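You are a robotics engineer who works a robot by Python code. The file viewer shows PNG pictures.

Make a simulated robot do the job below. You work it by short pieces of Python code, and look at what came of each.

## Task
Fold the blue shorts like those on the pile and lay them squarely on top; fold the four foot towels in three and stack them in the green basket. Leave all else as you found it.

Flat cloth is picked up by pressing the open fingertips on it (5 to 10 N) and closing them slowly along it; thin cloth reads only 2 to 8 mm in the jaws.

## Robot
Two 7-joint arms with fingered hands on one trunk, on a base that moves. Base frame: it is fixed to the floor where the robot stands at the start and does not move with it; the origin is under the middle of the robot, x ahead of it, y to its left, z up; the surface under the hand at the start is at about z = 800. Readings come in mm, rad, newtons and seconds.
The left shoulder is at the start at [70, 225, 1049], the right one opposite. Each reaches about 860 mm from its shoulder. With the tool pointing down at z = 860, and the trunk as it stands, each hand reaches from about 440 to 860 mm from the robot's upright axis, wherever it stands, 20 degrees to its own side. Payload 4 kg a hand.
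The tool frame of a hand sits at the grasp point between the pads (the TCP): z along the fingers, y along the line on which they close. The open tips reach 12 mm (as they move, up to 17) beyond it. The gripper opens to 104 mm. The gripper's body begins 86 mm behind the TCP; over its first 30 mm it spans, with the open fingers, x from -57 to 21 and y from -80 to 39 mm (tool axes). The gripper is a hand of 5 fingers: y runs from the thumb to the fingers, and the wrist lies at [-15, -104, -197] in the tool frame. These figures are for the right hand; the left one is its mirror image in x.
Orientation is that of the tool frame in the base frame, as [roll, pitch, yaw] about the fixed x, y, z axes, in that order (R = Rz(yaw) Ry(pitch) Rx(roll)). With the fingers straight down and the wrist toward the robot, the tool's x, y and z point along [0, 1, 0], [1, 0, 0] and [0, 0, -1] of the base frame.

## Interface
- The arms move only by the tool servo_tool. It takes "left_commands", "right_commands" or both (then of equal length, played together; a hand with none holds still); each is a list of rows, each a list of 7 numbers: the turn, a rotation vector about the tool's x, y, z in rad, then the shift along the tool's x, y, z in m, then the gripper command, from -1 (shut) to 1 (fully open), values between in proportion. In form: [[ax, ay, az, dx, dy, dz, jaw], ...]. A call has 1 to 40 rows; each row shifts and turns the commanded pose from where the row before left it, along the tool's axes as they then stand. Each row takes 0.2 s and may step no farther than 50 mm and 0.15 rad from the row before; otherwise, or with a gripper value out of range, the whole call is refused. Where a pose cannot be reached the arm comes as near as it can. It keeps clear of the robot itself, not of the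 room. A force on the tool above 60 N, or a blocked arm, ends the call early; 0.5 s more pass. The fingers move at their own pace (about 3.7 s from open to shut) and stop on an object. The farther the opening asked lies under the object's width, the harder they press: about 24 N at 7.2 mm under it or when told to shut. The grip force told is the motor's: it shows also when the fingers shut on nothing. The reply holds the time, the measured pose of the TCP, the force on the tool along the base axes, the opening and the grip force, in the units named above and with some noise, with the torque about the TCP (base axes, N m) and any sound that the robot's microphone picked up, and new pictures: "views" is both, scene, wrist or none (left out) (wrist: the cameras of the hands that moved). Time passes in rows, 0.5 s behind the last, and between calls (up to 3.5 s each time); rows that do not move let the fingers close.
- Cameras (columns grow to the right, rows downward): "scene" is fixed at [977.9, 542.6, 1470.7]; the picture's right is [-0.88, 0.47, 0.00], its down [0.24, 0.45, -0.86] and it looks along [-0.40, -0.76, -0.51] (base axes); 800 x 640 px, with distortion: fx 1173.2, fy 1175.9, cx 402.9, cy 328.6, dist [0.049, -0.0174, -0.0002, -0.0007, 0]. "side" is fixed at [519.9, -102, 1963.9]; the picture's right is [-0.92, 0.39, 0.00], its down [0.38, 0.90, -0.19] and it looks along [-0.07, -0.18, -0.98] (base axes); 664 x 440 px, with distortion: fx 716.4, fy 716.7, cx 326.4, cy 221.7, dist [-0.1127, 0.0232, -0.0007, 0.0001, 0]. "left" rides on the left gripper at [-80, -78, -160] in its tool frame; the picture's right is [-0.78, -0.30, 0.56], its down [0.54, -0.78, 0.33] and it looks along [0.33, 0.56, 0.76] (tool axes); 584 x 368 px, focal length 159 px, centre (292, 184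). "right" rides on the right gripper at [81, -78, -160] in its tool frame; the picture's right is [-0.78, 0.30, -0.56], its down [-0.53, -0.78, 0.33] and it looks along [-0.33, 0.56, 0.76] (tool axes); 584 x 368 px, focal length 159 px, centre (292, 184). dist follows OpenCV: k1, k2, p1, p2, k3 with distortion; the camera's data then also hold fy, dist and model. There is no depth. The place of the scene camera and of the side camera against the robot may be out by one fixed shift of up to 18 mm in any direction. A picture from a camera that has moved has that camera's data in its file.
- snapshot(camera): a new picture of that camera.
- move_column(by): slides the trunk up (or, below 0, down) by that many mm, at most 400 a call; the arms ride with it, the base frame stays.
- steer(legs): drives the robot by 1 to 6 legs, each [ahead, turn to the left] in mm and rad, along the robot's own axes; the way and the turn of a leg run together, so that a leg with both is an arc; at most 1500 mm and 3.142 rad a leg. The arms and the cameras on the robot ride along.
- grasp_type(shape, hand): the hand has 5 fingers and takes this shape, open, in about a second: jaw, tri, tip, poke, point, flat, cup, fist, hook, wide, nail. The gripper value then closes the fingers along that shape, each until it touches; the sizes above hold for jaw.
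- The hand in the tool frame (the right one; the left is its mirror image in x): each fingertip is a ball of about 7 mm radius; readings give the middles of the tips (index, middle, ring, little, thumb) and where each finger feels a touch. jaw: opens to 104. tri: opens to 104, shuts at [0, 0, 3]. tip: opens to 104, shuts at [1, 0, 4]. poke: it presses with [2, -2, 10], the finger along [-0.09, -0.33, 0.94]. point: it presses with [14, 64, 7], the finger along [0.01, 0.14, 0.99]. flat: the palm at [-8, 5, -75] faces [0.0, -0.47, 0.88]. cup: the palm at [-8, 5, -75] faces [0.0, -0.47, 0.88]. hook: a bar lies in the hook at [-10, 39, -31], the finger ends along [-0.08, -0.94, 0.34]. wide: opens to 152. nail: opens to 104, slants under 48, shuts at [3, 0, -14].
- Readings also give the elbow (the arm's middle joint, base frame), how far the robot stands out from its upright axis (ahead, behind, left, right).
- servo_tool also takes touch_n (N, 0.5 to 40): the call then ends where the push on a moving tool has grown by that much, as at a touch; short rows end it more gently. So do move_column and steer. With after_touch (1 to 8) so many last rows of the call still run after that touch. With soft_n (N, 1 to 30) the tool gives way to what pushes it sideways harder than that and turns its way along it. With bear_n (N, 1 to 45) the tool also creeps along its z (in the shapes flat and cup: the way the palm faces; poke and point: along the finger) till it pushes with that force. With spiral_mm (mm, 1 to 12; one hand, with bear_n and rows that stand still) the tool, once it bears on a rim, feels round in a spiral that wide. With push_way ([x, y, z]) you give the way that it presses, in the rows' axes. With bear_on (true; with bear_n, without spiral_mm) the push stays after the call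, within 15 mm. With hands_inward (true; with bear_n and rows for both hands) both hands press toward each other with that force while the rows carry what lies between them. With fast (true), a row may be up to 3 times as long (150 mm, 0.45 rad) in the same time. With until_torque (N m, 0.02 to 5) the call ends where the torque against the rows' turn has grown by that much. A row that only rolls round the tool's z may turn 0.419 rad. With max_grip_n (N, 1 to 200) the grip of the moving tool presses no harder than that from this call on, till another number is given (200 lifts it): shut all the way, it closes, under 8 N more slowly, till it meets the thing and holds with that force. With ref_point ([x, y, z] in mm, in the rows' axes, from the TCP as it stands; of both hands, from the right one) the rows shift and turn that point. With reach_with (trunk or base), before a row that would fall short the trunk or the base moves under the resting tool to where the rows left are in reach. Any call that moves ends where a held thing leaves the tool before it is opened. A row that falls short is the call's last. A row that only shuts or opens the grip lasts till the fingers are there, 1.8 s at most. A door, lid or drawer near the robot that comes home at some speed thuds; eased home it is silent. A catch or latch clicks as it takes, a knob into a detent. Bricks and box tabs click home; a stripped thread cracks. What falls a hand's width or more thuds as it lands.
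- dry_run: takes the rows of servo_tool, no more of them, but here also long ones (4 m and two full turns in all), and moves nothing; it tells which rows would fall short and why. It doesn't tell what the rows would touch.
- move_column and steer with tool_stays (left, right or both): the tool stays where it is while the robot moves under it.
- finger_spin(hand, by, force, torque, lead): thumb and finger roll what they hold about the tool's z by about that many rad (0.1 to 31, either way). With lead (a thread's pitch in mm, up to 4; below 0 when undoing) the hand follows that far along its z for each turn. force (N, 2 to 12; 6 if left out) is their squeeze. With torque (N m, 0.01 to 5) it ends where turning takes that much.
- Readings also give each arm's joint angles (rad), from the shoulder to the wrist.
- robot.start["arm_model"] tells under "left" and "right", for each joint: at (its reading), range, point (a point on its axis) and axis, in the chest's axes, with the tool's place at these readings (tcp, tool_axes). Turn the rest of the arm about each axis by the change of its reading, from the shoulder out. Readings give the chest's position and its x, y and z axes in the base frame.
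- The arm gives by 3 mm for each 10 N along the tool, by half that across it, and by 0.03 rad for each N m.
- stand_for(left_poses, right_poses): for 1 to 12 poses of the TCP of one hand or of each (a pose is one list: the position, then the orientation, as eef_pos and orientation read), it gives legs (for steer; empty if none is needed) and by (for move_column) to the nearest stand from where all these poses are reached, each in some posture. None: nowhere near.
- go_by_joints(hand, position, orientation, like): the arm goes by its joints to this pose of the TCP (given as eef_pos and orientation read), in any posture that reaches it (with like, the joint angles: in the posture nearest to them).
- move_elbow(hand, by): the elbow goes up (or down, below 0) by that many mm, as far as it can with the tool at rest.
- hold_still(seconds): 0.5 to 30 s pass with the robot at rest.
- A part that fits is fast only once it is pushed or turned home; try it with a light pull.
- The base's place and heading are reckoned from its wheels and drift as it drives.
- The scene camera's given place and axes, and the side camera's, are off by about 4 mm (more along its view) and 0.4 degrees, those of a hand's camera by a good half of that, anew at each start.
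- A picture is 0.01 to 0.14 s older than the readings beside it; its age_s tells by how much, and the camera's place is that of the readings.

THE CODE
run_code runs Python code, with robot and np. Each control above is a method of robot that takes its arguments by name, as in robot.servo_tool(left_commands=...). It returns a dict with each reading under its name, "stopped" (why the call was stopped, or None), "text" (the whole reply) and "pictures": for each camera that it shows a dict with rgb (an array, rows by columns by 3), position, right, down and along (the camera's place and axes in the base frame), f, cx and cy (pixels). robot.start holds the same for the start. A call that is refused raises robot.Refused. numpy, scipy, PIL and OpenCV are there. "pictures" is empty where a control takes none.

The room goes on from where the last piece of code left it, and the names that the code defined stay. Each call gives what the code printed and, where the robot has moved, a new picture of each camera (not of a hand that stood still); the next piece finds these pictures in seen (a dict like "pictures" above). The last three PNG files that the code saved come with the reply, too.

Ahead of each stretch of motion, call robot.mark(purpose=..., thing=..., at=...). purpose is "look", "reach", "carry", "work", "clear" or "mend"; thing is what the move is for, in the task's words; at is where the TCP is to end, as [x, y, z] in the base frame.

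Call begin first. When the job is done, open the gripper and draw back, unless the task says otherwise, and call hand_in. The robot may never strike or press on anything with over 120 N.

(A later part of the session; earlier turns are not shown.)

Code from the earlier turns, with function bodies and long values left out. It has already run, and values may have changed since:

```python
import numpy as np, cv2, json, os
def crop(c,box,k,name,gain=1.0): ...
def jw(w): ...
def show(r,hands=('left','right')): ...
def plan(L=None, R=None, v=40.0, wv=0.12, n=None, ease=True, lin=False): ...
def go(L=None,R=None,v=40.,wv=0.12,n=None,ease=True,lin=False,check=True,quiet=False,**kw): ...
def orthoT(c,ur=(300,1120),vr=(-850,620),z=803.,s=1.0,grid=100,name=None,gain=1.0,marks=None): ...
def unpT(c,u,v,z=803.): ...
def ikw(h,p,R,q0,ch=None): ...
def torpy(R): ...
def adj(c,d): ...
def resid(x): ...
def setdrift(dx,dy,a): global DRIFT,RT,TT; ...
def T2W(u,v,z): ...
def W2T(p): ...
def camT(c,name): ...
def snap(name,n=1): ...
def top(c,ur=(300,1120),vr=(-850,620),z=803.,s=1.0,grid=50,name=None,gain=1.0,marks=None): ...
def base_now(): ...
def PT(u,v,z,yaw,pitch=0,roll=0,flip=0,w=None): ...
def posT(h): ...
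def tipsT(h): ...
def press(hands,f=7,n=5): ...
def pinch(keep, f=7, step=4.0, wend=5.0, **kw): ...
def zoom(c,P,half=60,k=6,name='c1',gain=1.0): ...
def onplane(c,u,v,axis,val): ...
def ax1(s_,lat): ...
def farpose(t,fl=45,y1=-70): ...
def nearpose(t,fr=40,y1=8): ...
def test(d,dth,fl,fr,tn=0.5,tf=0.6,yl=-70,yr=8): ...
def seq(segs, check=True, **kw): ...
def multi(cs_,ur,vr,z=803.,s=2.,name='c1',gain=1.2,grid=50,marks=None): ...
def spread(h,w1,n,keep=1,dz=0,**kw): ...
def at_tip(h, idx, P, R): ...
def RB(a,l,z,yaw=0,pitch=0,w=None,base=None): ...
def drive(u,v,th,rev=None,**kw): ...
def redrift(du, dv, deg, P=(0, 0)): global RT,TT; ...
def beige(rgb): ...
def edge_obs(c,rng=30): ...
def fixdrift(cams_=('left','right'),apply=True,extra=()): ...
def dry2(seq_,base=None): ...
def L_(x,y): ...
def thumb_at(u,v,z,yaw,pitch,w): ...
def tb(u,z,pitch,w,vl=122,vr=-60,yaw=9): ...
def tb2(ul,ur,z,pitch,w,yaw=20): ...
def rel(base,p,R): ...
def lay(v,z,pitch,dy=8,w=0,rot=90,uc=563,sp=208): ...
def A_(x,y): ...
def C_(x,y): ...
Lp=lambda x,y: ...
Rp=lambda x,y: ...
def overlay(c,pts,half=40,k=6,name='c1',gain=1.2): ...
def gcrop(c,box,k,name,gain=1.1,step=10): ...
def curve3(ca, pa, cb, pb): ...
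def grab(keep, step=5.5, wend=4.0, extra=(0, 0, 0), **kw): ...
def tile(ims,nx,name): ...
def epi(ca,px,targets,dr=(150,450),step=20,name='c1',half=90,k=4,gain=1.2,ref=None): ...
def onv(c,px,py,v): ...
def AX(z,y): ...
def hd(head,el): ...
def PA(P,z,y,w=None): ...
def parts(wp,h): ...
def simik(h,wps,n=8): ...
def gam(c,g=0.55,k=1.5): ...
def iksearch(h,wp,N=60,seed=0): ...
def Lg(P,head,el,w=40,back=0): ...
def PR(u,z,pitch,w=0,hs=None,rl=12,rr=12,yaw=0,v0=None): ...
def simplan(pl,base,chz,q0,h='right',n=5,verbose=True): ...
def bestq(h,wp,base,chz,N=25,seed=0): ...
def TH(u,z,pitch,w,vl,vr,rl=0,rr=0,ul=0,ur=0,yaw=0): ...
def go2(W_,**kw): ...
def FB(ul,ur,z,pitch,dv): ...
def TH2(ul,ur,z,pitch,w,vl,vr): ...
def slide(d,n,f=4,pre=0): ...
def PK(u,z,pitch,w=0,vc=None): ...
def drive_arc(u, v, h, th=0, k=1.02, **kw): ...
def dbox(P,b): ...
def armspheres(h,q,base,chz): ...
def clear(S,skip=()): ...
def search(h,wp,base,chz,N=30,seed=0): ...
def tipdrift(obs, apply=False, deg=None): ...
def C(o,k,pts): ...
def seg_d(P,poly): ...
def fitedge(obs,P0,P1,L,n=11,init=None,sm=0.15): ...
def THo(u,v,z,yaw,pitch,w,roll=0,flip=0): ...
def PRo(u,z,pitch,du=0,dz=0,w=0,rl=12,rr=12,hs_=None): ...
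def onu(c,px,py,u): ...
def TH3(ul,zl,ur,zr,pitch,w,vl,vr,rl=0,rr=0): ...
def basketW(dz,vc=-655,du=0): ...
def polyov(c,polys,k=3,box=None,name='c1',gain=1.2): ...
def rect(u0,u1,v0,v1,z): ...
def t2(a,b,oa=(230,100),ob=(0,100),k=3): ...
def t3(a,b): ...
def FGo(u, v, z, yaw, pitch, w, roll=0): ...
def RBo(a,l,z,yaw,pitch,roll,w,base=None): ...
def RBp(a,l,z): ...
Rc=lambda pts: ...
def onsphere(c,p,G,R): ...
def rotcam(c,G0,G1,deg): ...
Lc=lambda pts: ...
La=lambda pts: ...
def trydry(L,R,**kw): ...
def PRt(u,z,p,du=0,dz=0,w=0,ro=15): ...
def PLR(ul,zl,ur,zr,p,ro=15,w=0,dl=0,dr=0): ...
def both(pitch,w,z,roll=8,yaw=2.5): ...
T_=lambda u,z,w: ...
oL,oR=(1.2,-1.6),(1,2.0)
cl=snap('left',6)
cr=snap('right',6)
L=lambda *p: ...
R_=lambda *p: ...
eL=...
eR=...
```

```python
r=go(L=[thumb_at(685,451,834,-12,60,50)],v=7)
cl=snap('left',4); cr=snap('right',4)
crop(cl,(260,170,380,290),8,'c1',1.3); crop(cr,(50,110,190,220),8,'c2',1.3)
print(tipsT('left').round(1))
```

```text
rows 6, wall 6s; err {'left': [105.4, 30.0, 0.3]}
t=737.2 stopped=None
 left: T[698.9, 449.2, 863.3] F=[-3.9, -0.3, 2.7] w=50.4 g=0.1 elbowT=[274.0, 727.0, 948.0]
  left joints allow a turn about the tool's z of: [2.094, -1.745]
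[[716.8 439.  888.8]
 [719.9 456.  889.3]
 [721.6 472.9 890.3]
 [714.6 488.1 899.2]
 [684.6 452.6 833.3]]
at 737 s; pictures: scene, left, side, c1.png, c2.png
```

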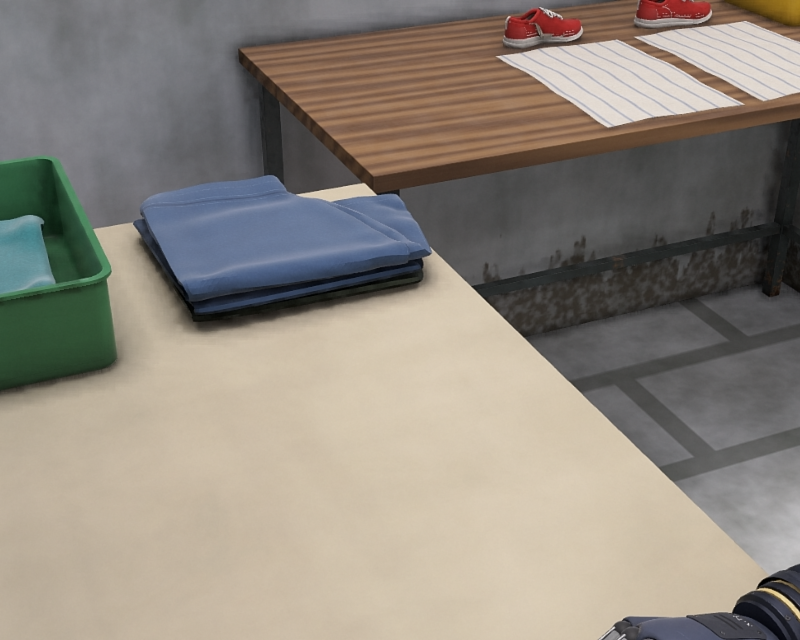

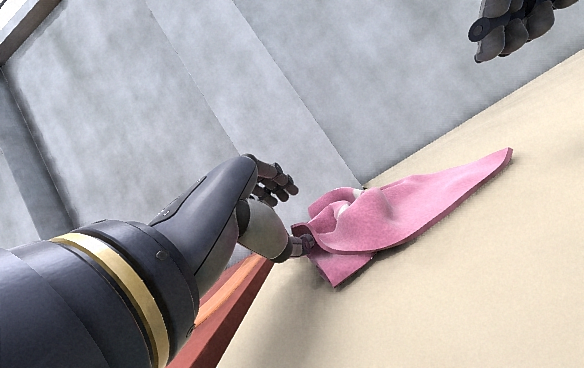

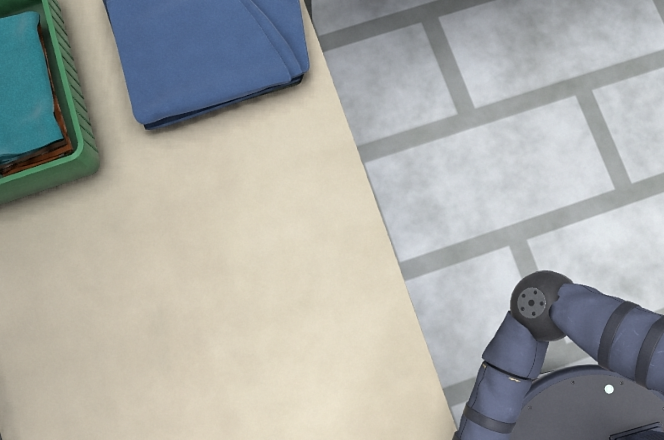

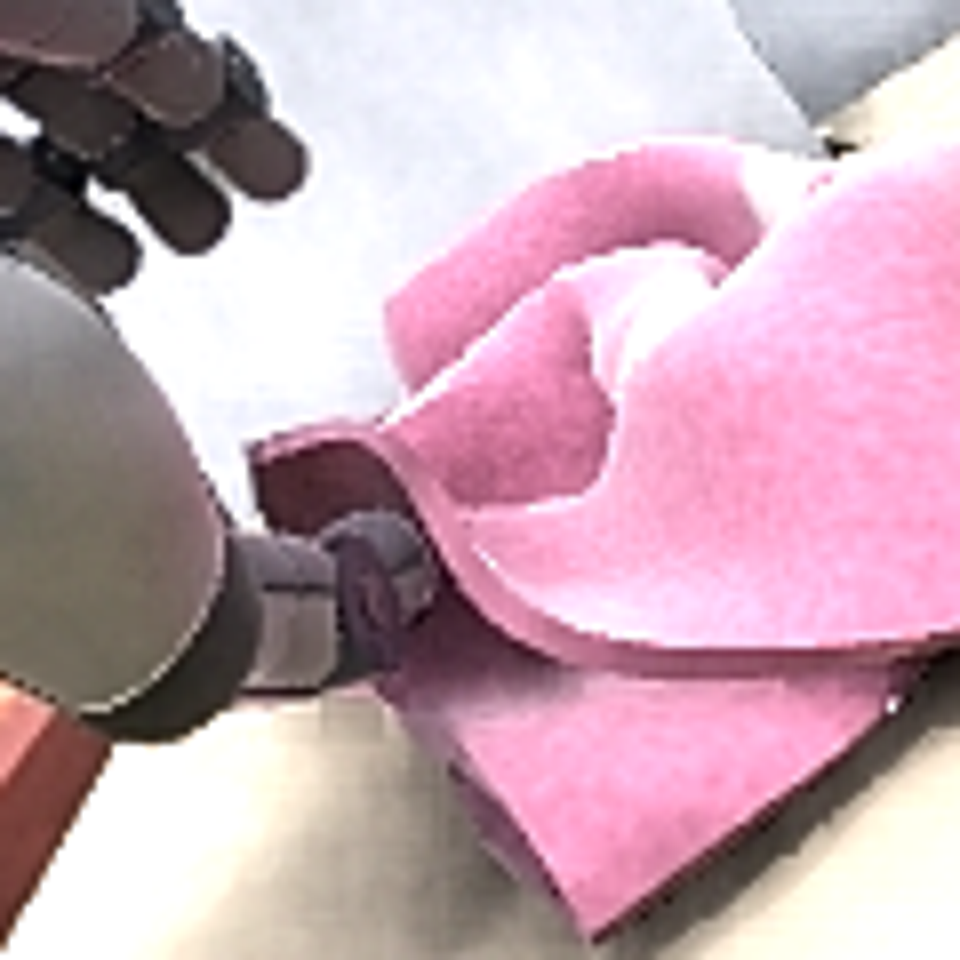

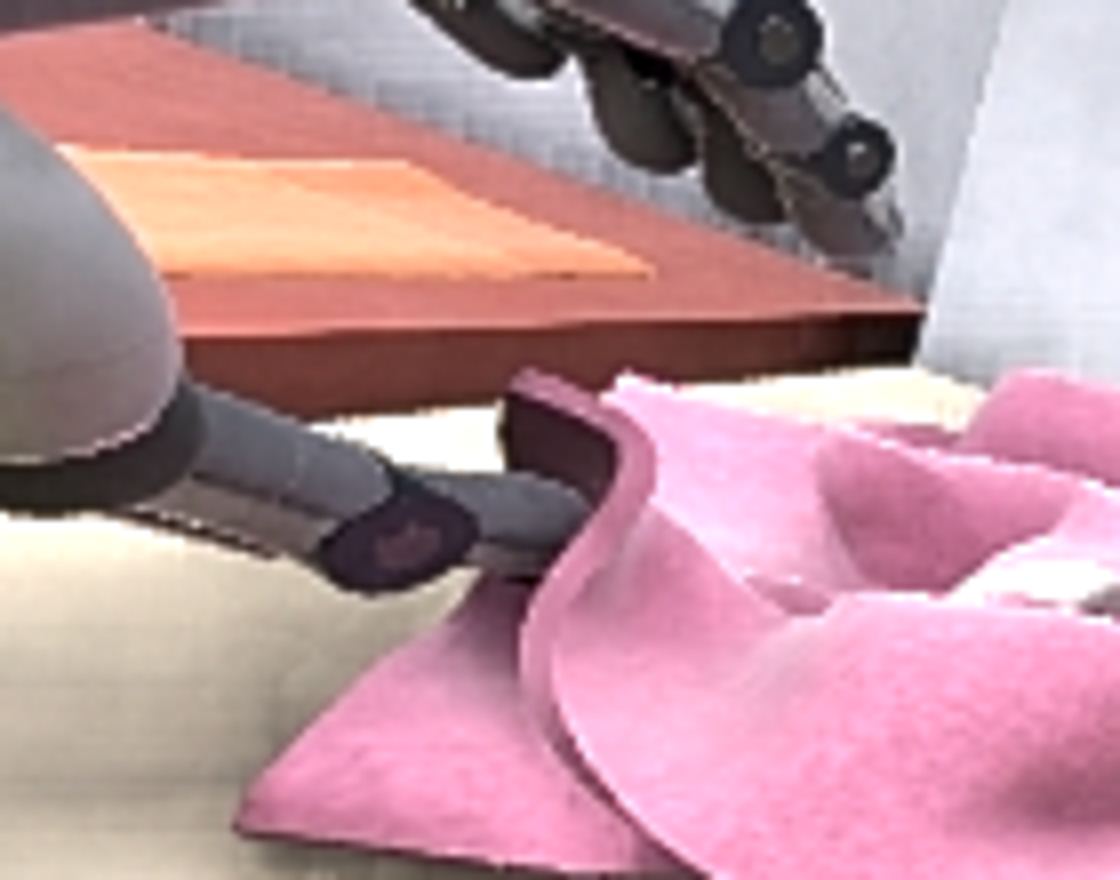

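```python
L=lambda *p:np.array(C((260,170),8,[p])[0])-oL; R_=lambda *p:np.array(C((50,110),8,[p])[0])-oR
eL=[L(*p) for p in [(250,453),(290,438),(340,428),(385,442),(420,490),(455,550),(500,605),(560,645),(660,662),(800,662)]]
eR=[R_(*p) for p in [(520,378),(570,398),(620,425),(640,460),(620,510),(575,565),(540,620),(540,690),(570,755),(620,820),(690,875)]]
print(curve3(cl,eL,cr,eR)); print('corner',t3(eL[0],eR[0])); print(t3(L(595,940),R_(235,828)))
sL=[L(*p) for p in [(255,470),(262,500),(272,525)]]; sR=[R_(*p) for p in [(510,395),(502,425),(506,470)]]
print(curve3(cl,sL,cr,sR))
print('fold top',t3(L(590,283),R_(835,425)))
```

```text
[[688.4 460.3 853.    0.    4. ]
 [690.3 454.6 851.5   0.   21. ]
 [689.  447.3 849.3   0.2  37. ]
 [684.3 441.9 845.1   0.   51. ]
 [679.1 440.4 838.3   0.   68. ]
 [672.5 439.4 831.3   0.3  88. ]
 [666.4 437.2 824.7   0.3 107. ]
 [662.1 432.8 818.6   0.  124. ]
 [655.2 423.2 814.3   0.  145. ]
 [647.1 410.2 811.1   0.3 171. ]]
corner ([685.7, 459.7, 853.7], 0.4)
([632.9, 440.3, 805.3], 0.7)
[[684.3 459.7 851.1   0.    6. ]
 [687.  462.  846.7   0.   61. ]
 [689.3 463.4 842.6   0.  113. ]]
fold top ([673.6, 409.1, 858.7], 6.8)
at 737 s; pictures: none, as the robot has not moved
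```

```python
print(t3(L(392,420),R_(835,425)),t3(L(575,275),R_(1080,488)),t3(L(388,308),R_(1020,375)))
sL=[L(*p) for p in [(460,515),(520,510),(580,495),(608,440),(620,385),(680,320)]]; sR=[R_(*p) for p in [(655,498),(700,535),(750,585),(800,615),(850,597),(1000,605),(1110,620)]]
print(curve3(cl,sL,cr,sR))
```

```text
([748.6, 452.4, 839.6], 1.9) ([753.6, 408.6, 843.0], 1.1) ([803.1, 448.4, 851.0], 0.5)
[[708.2 442.8 825.7   0.   35. ]
 [706.2 434.2 822.3   0.   57. ]
 [832.2 436.6 784.1   0.  181. ]
 [766.3 420.2 809.1   0.  162. ]
 [668.5 410.5 839.2   0.   62. ]
 [654.8 400.8 845.    0.   68. ]]
at 737 s; pictures: none, as the robot has not moved
```

```python
r=go(L=[thumb_at(693,449,825,-18,42,40)],v=5,wv=0.06)
cl=snap('left',4); cr=snap('right',4)
crop(cl,(250,170,370,290),8,'c1',1.3); crop(cr,(50,110,190,220),8,'c2',1.3)
print(tipsT('left').round(1))
```

```text
rows 8, wall 10s; err {'left': [105.0, 28.1, -0.0]}
t=739.3 stopped=None
 left: T[710.4, 442.5, 844.9] F=[-3.4, 0.2, 1.7] w=38.8 g=0.0 elbowT=[305.0, 743.0, 978.0]
  left joints allow a turn about the tool's z of: [5.411, -2.269]
[[730.4 430.1 860.3]
 [736.  445.4 859.2]
 [738.7 463.5 862.8]
 [736.3 479.5 873. ]
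 [693.3 447.5 823.5]]
at 739 s; pictures: scene, left, side, c1.png, c2.png
```

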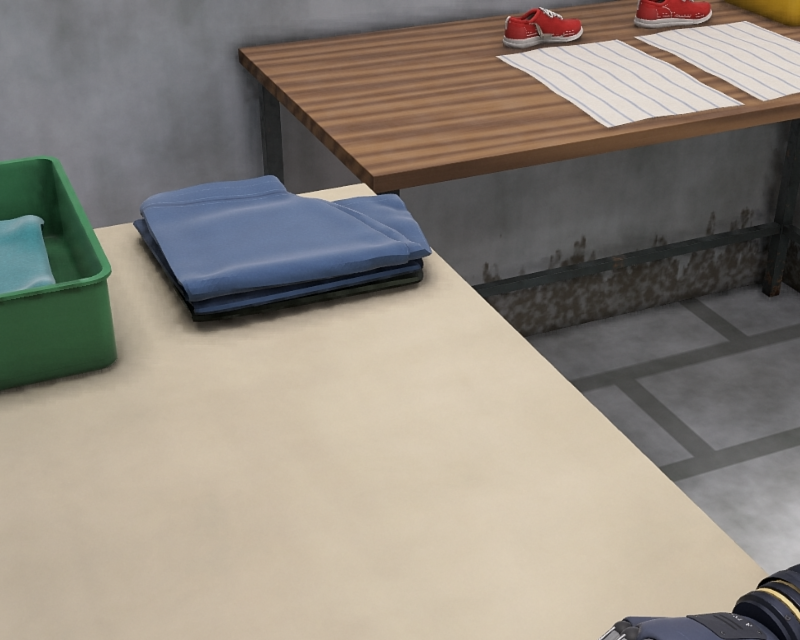

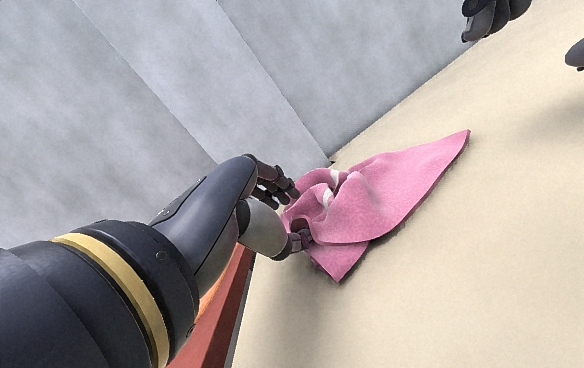

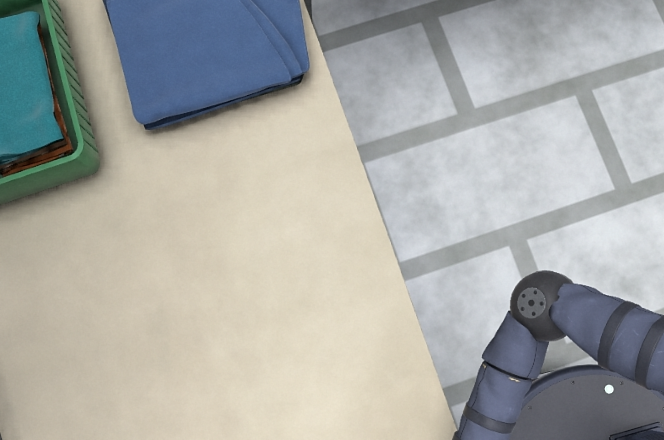

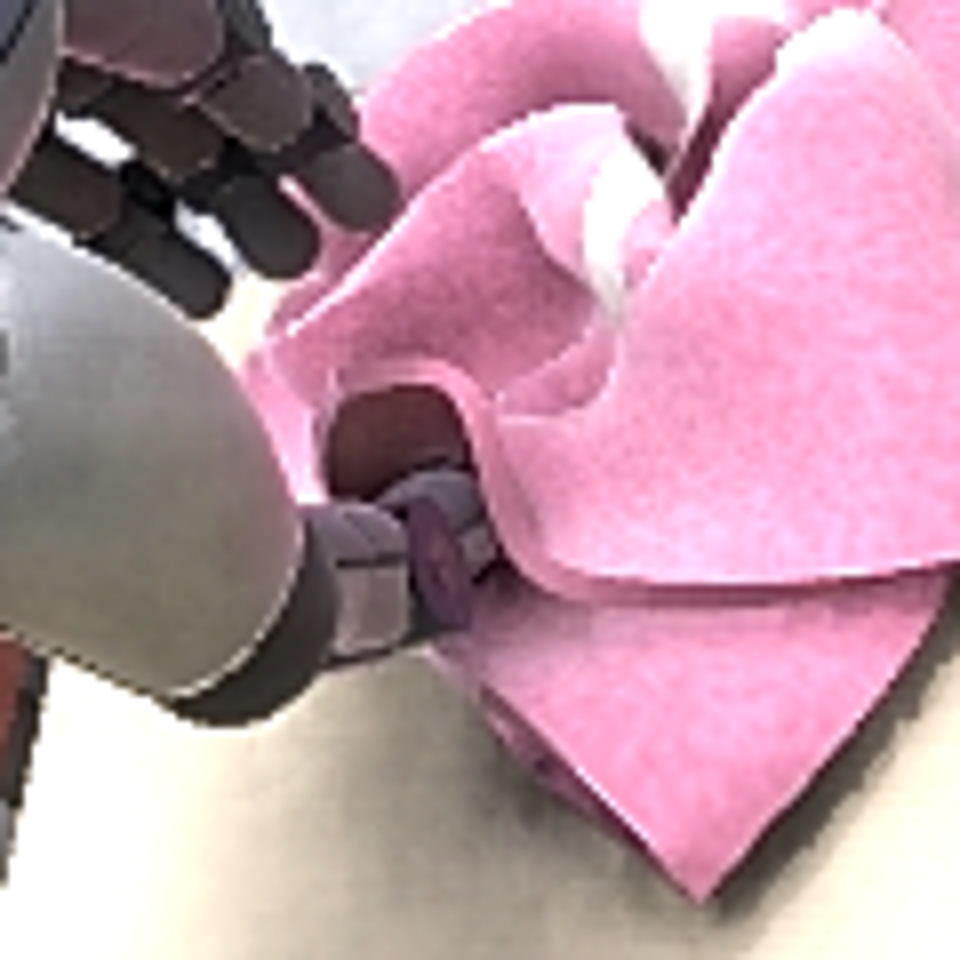

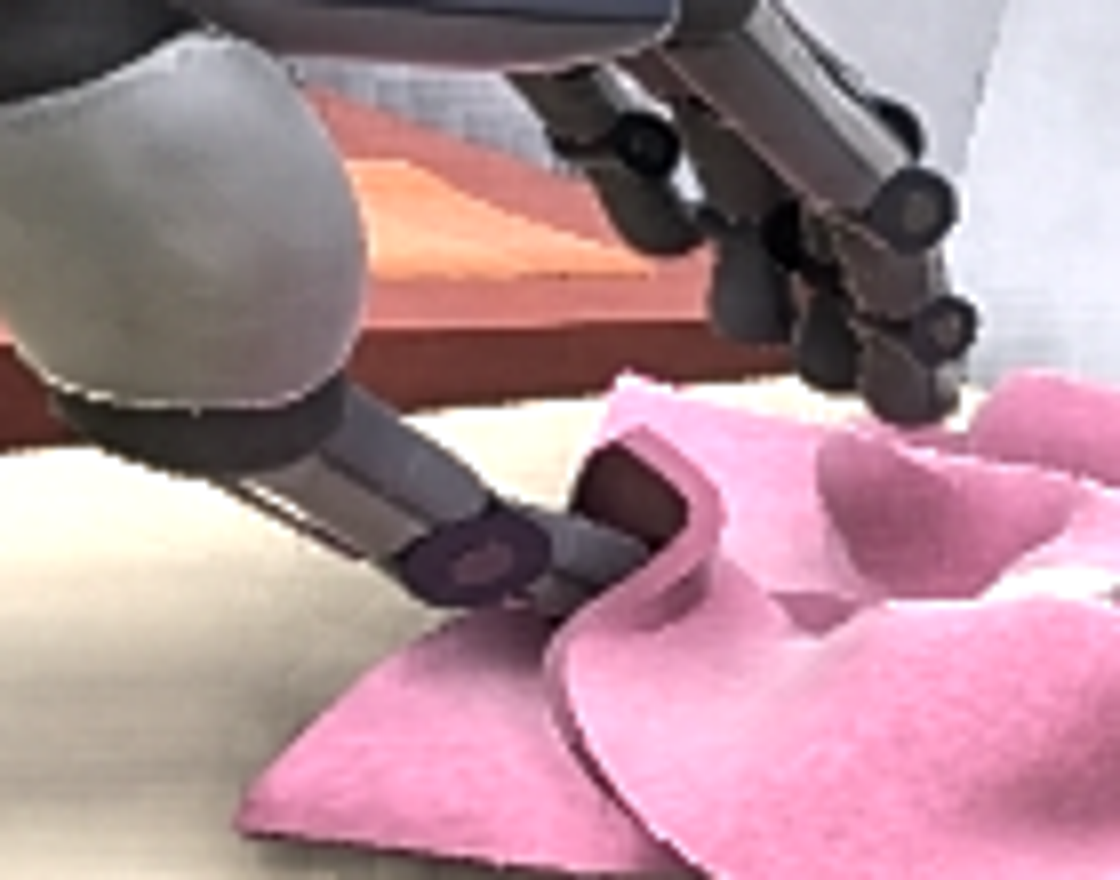

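```python
r=grab({'left':-1},extra=(1,0,-1))
cl=snap('left',4); cr=snap('right',4)
crop(cl,(250,170,370,290),8,'c1',1.3); crop(cr,(50,110,190,220),8,'c2',1.3)
print(tipsT('left').round(1))
```

```text
t=741.4 stopped=None
 left: T[699.1, 446.6, 831.8] F=[-0.3, 0.1, 3.2] w=0.0 g=18.1 elbowT=[294.0, 746.0, 970.0]
  left joints allow a turn about the tool's z of: [5.411, -2.094]
wall 10
[[704.5 437.5 832.3]
 [706.9 455.3 831. ]
 [707.3 473.9 830.9]
 [705.9 490.2 842.7]
 [694.9 447.4 820.4]]
at 742 s; pictures: scene, left, side, c1.png, c2.png
```

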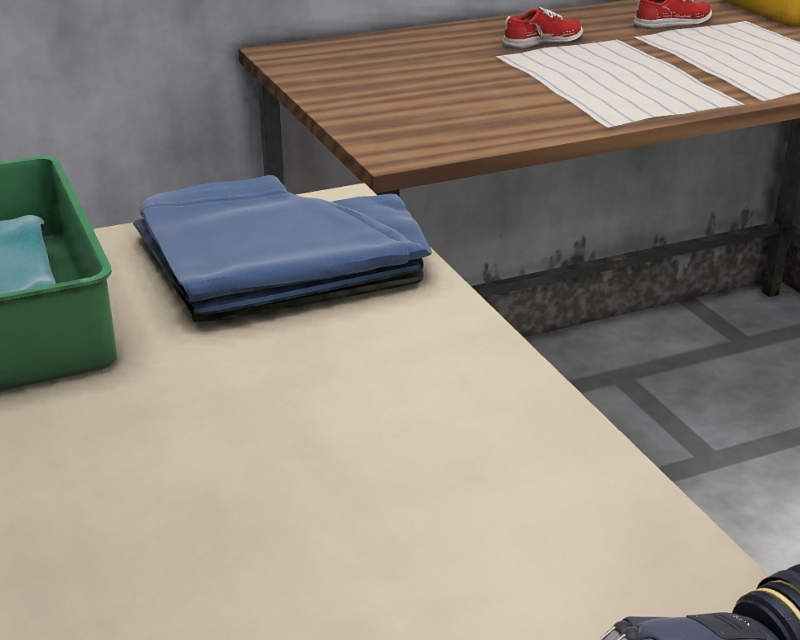

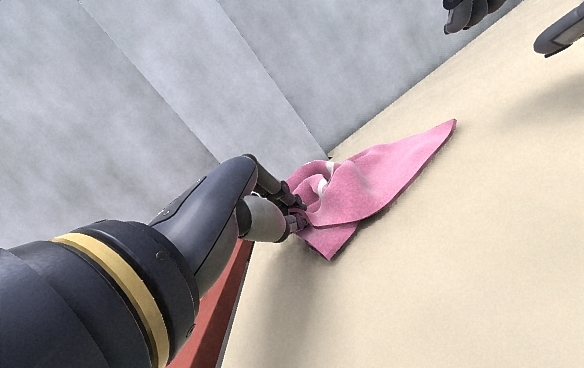

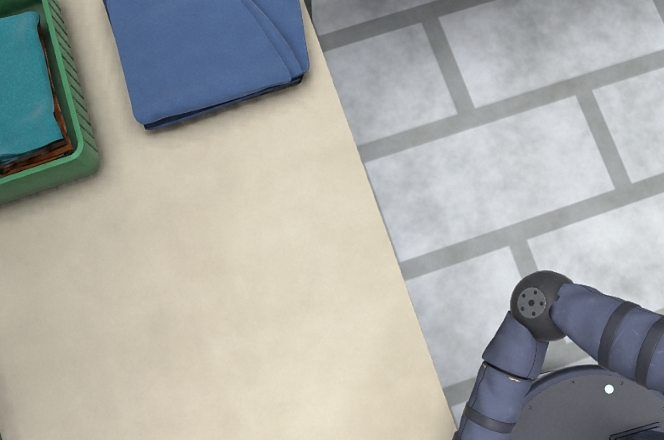

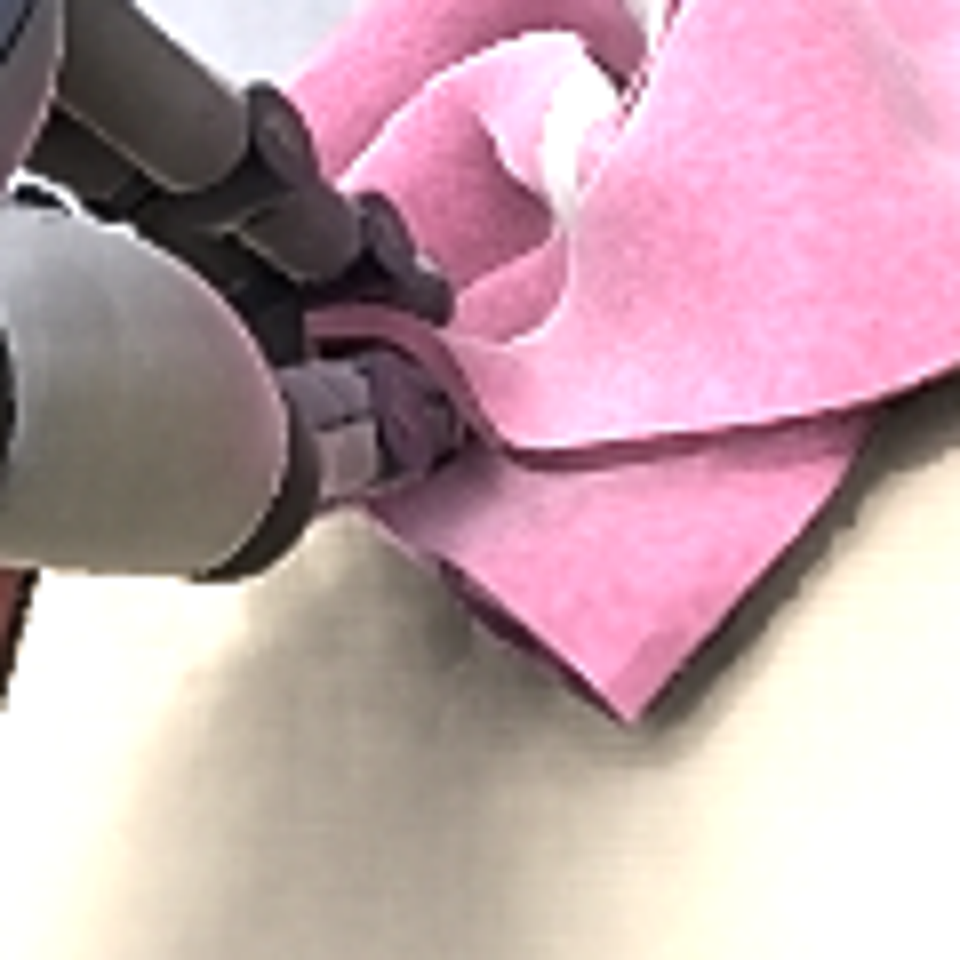

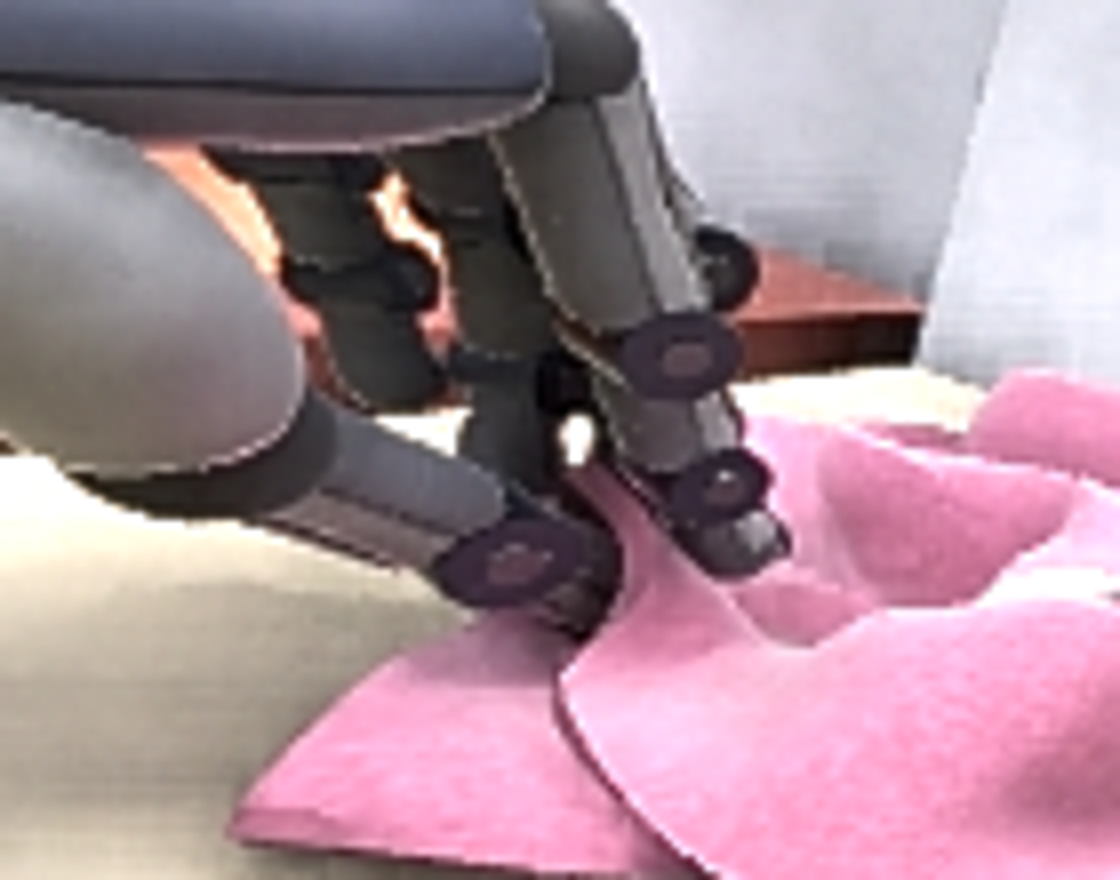

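```python
robot.mark(purpose='work',thing='pink foot towel',at=T2W(672,410,975).round().tolist())
r=go(L=[PT(690,442,870,-15,40,w=0),PT(678,425,935,-10,36,-6,w=0),PT(672,410,975,-8,33,-10,w=0)],v=20)
cl=snap('left',4); cr=snap('right',4)
crop(cl,(230,100,560,330),4,'c1',1.3); crop(cr,(60,0,330,280),4,'c2',1.3)
```

```text
rows 10, wall 14s; err {'left': [105.1, 29.4, -0.1]}
t=744.1 stopped=None
 left: T[672.0, 410.5, 974.9] F=[-3.4, 0.6, -0.4] w=0.0 g=23.5 elbowT=[347.0, 758.0, 1032.0]
  left joints allow a turn about the tool's z of: [5.934, -1.92]
at 744 s; pictures: scene, left, side, c1.png, c2.png
```

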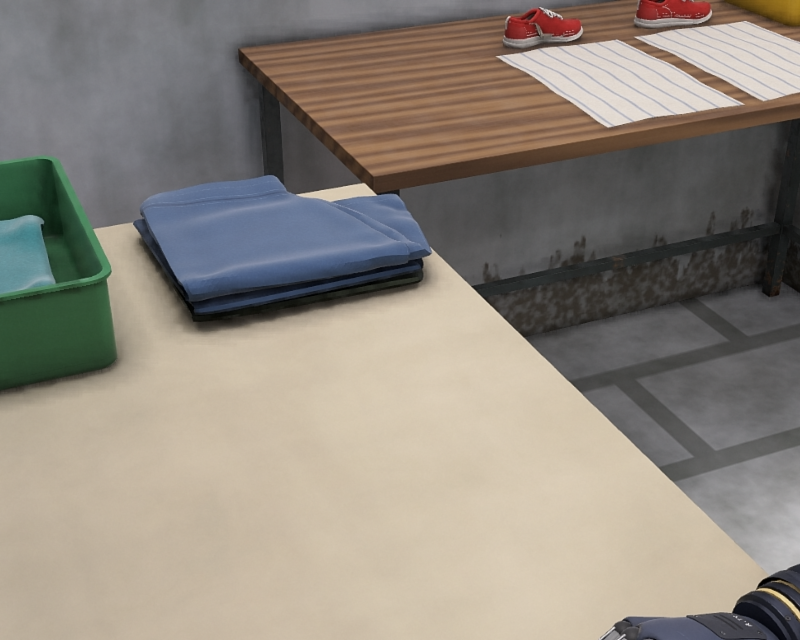

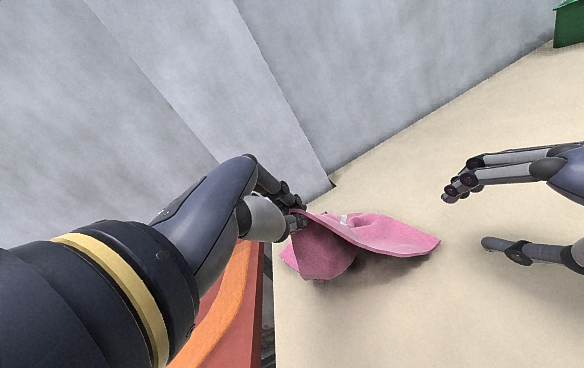

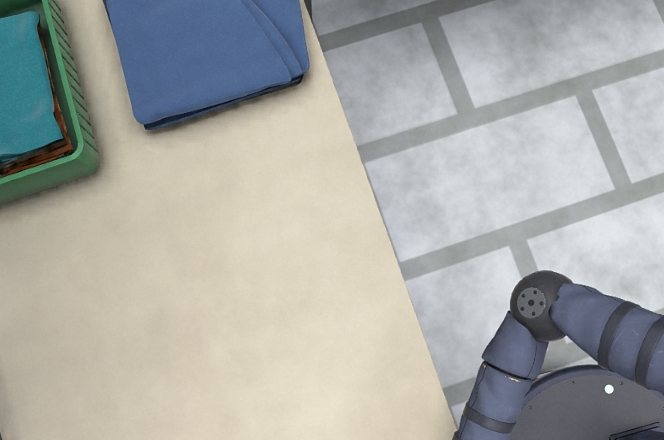

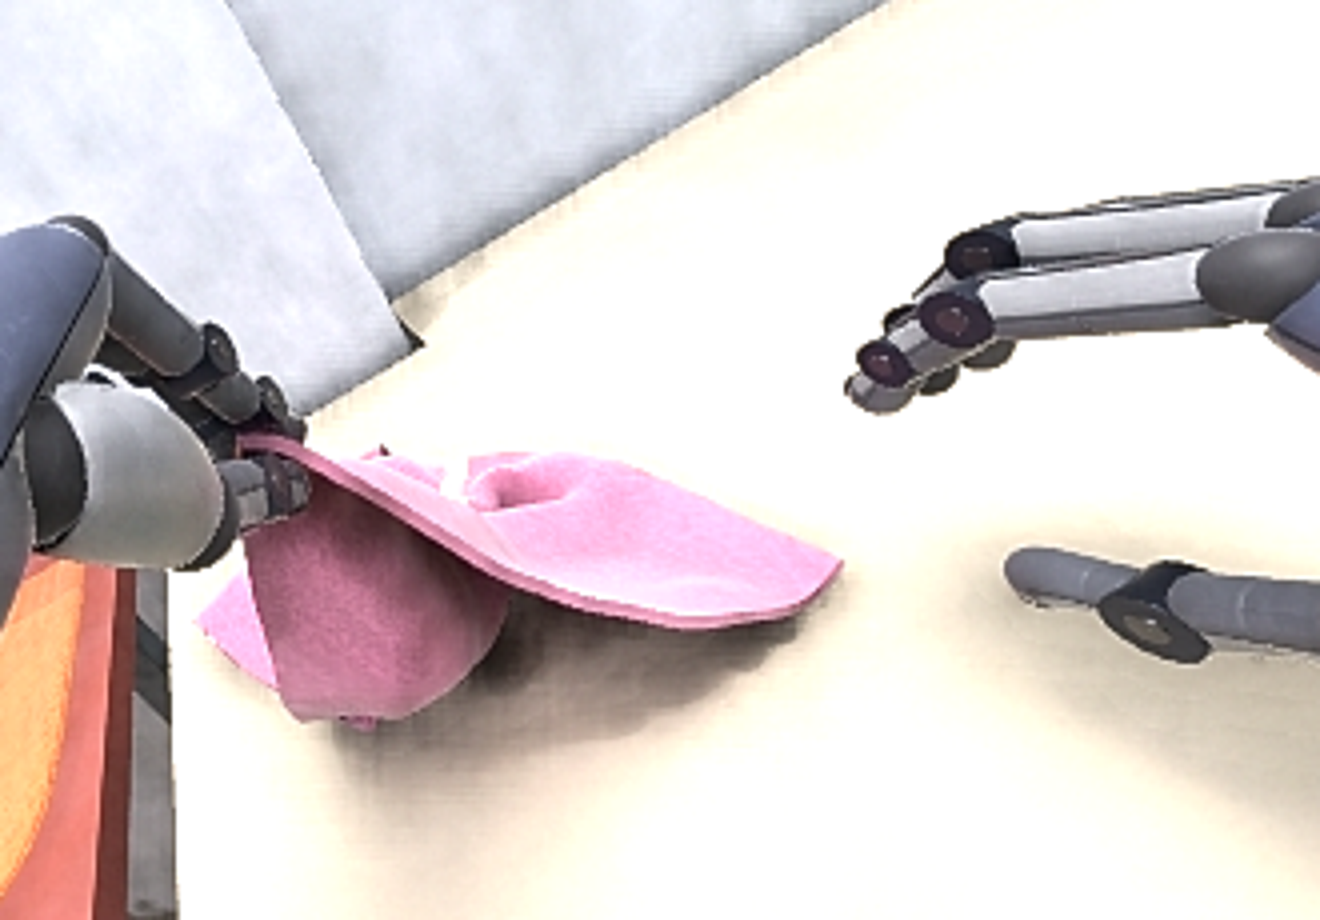

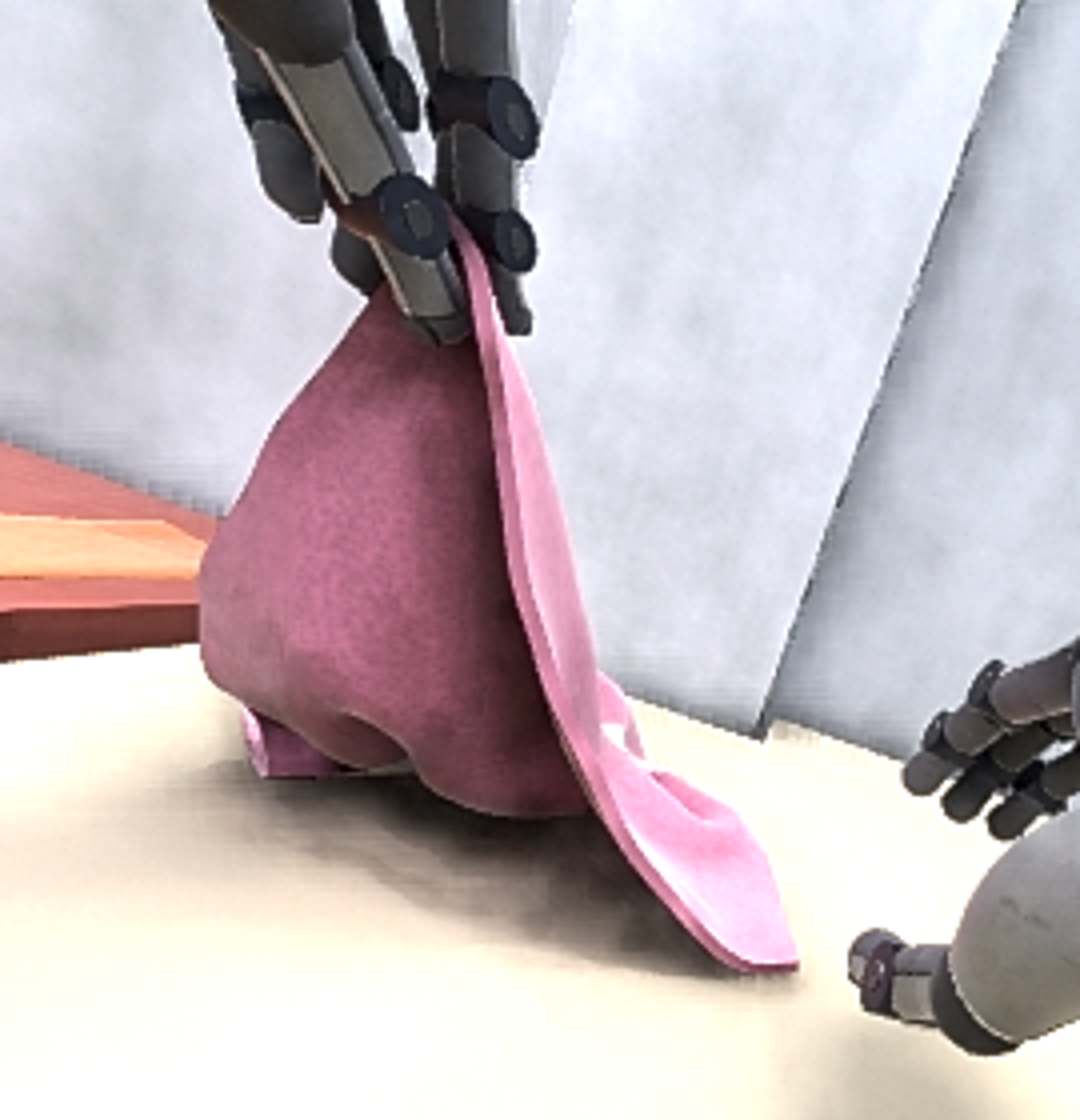

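```python
L=lambda *p:np.array(C((230,100),4,[p])[0])-oL; R_=lambda *p:np.array(C((60,0),4,[p])[0])-oR
eL=[L(*p) for p in [(240,438),(290,452),(350,487),(420,527),(500,573),(560,597),(620,612),(690,623),(750,618),(795,608),(820,585),(843,563)]]
eR=[R_(*p) for p in [(452,215),(478,270),(490,360),(503,470),(515,570),(545,680),(590,780),(640,865),(690,925),(735,965),(770,967),(798,966)]]
print(curve3(cl,eL,cr,eR)); print('B',t3(eL[-1],eR[-1]),'A',t3(eL[0],eR[0]))
sL=[L(*p) for p in [(843,563),(780,532),(700,497),(630,467),(580,455)]]; sR=[R_(*p) for p in [(798,966),(785,910),(765,860),(738,815),(700,790)]]
print(curve3(cl,sL,cr,sR))
print(tipsT('left').round())
```

```text
[[752.8 430.6 936.1   0.   55. ]
 [657.4 401.9 979.3   0.   10. ]
 [663.1 393.8 954.2   0.   38. ]
 [649.4 382.1 940.5   0.   51. ]
 [635.9 369.9 925.2   0.   67. ]
 [609.8 363.  940.6   0.   50. ]
 [658.3 338.9 854.1   0.2 132. ]
 [656.  319.  834.8   0.  152. ]
 [659.3 297.  815.7   0.  171. ]
 [661.3 279.  804.6   0.  184. ]
 [664.2 265.6 804.9   0.3 193. ]
 [664.5 255.8 808.4   1.6 199. ]]
B ([664.5, 255.8, 808.4], 0.6) A ([664.0, 412.2, 987.6], 0.3)
[[664.5 255.8 808.4   1.6   0. ]
 [700.7 250.3 785.9   1.6   0. ]
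 [767.9 241.  743.4   0.    0. ]
 [775.  267.6 781.3   0.   81. ]
 [781.3 287.7 800.4   0.  132. ]]
[[678. 402. 975.]
 [678. 418. 971.]
 [678. 438. 970.]
 [678. 455. 980.]
 [665. 410. 966.]]
at 744 s; pictures: none, as the robot has not moved
```

```python
robot.mark(purpose='reach',thing='pink foot towel',at=T2W(690,295,820).round().tolist())
r=go(L=[PT(672,410,989,-8,33,-10,w=0)],R=[THo(622,280,826,5,48,42,flip=18),THo(634,300,813,5,49,42,flip=20)],v=12)
cl=snap('left',4); cr=snap('right',4)
crop(cl,(330,190,520,310),7,'c1',1.3); crop(cr,(180,130,340,290),7,'c2',1.3)
print(tipsT('right').round())
```

```text
Traceback (most recent call last):
  File "code286", line 2, in <module>
    r=go(L=[PT(672,410,989,-8,33,-10,w=0)],R=[THo(622,280,826,5,48,42,flip=18),THo(634,300,813,5,49,42,flip=20)],v=12)
  File "code10", line 48, in go
    out,rows=plan(L,R,v,wv,n,ease,lin)
             ~~~~^^^^^^^^^^^^^^^^^^^^^
  File "code10", line 24, in plan
    assert len(w)==K
           ^^^^^^^^^
AssertionError
at 744 s; pictures: none, as the robot has not moved
```

```python
r=go(L=[PT(672,410,984,-8,33,-10,w=0),PT(672,410,989,-8,33,-10,w=0)],R=[THo(622,280,826,5,48,42,flip=18),THo(634,300,813,5,49,42,flip=20)],v=12)
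cl=snap('left',4); cr=snap('right',4)
crop(cl,(330,190,520,310),7,'c1',1.3); crop(cr,(180,130,340,290),7,'c2',1.3)
print(tipsT('right').round())
```

```text
rows 8, wall 10s; err {'left': [105.6, 28.9, 0.1], 'right': [104.9, 28.5, -0.3]}
t=746.4 stopped=None
 left: T[672.5, 410.0, 989.1] F=[-1.3, -0.4, -0.3] w=0.0 g=24.0 elbowT=[351.0, 757.0, 1037.0]
 right: T[650.2, 293.1, 834.6] F=[-0.7, 1.1, -2.4] w=43.2 g=0.0 elbowT=[236.0, 28.0, 973.0]
  left joints allow a turn about the tool's z of: [1.047, -1.92]
  right joints allow a turn about the tool's z of: [2.793, -2.618]
[[671. 294. 854.]
 [673. 278. 850.]
 [672. 262. 846.]
 [665. 244. 850.]
 [633. 300. 812.]]
at 746 s; pictures: scene, right, left, side, c1.png, c2.png
```

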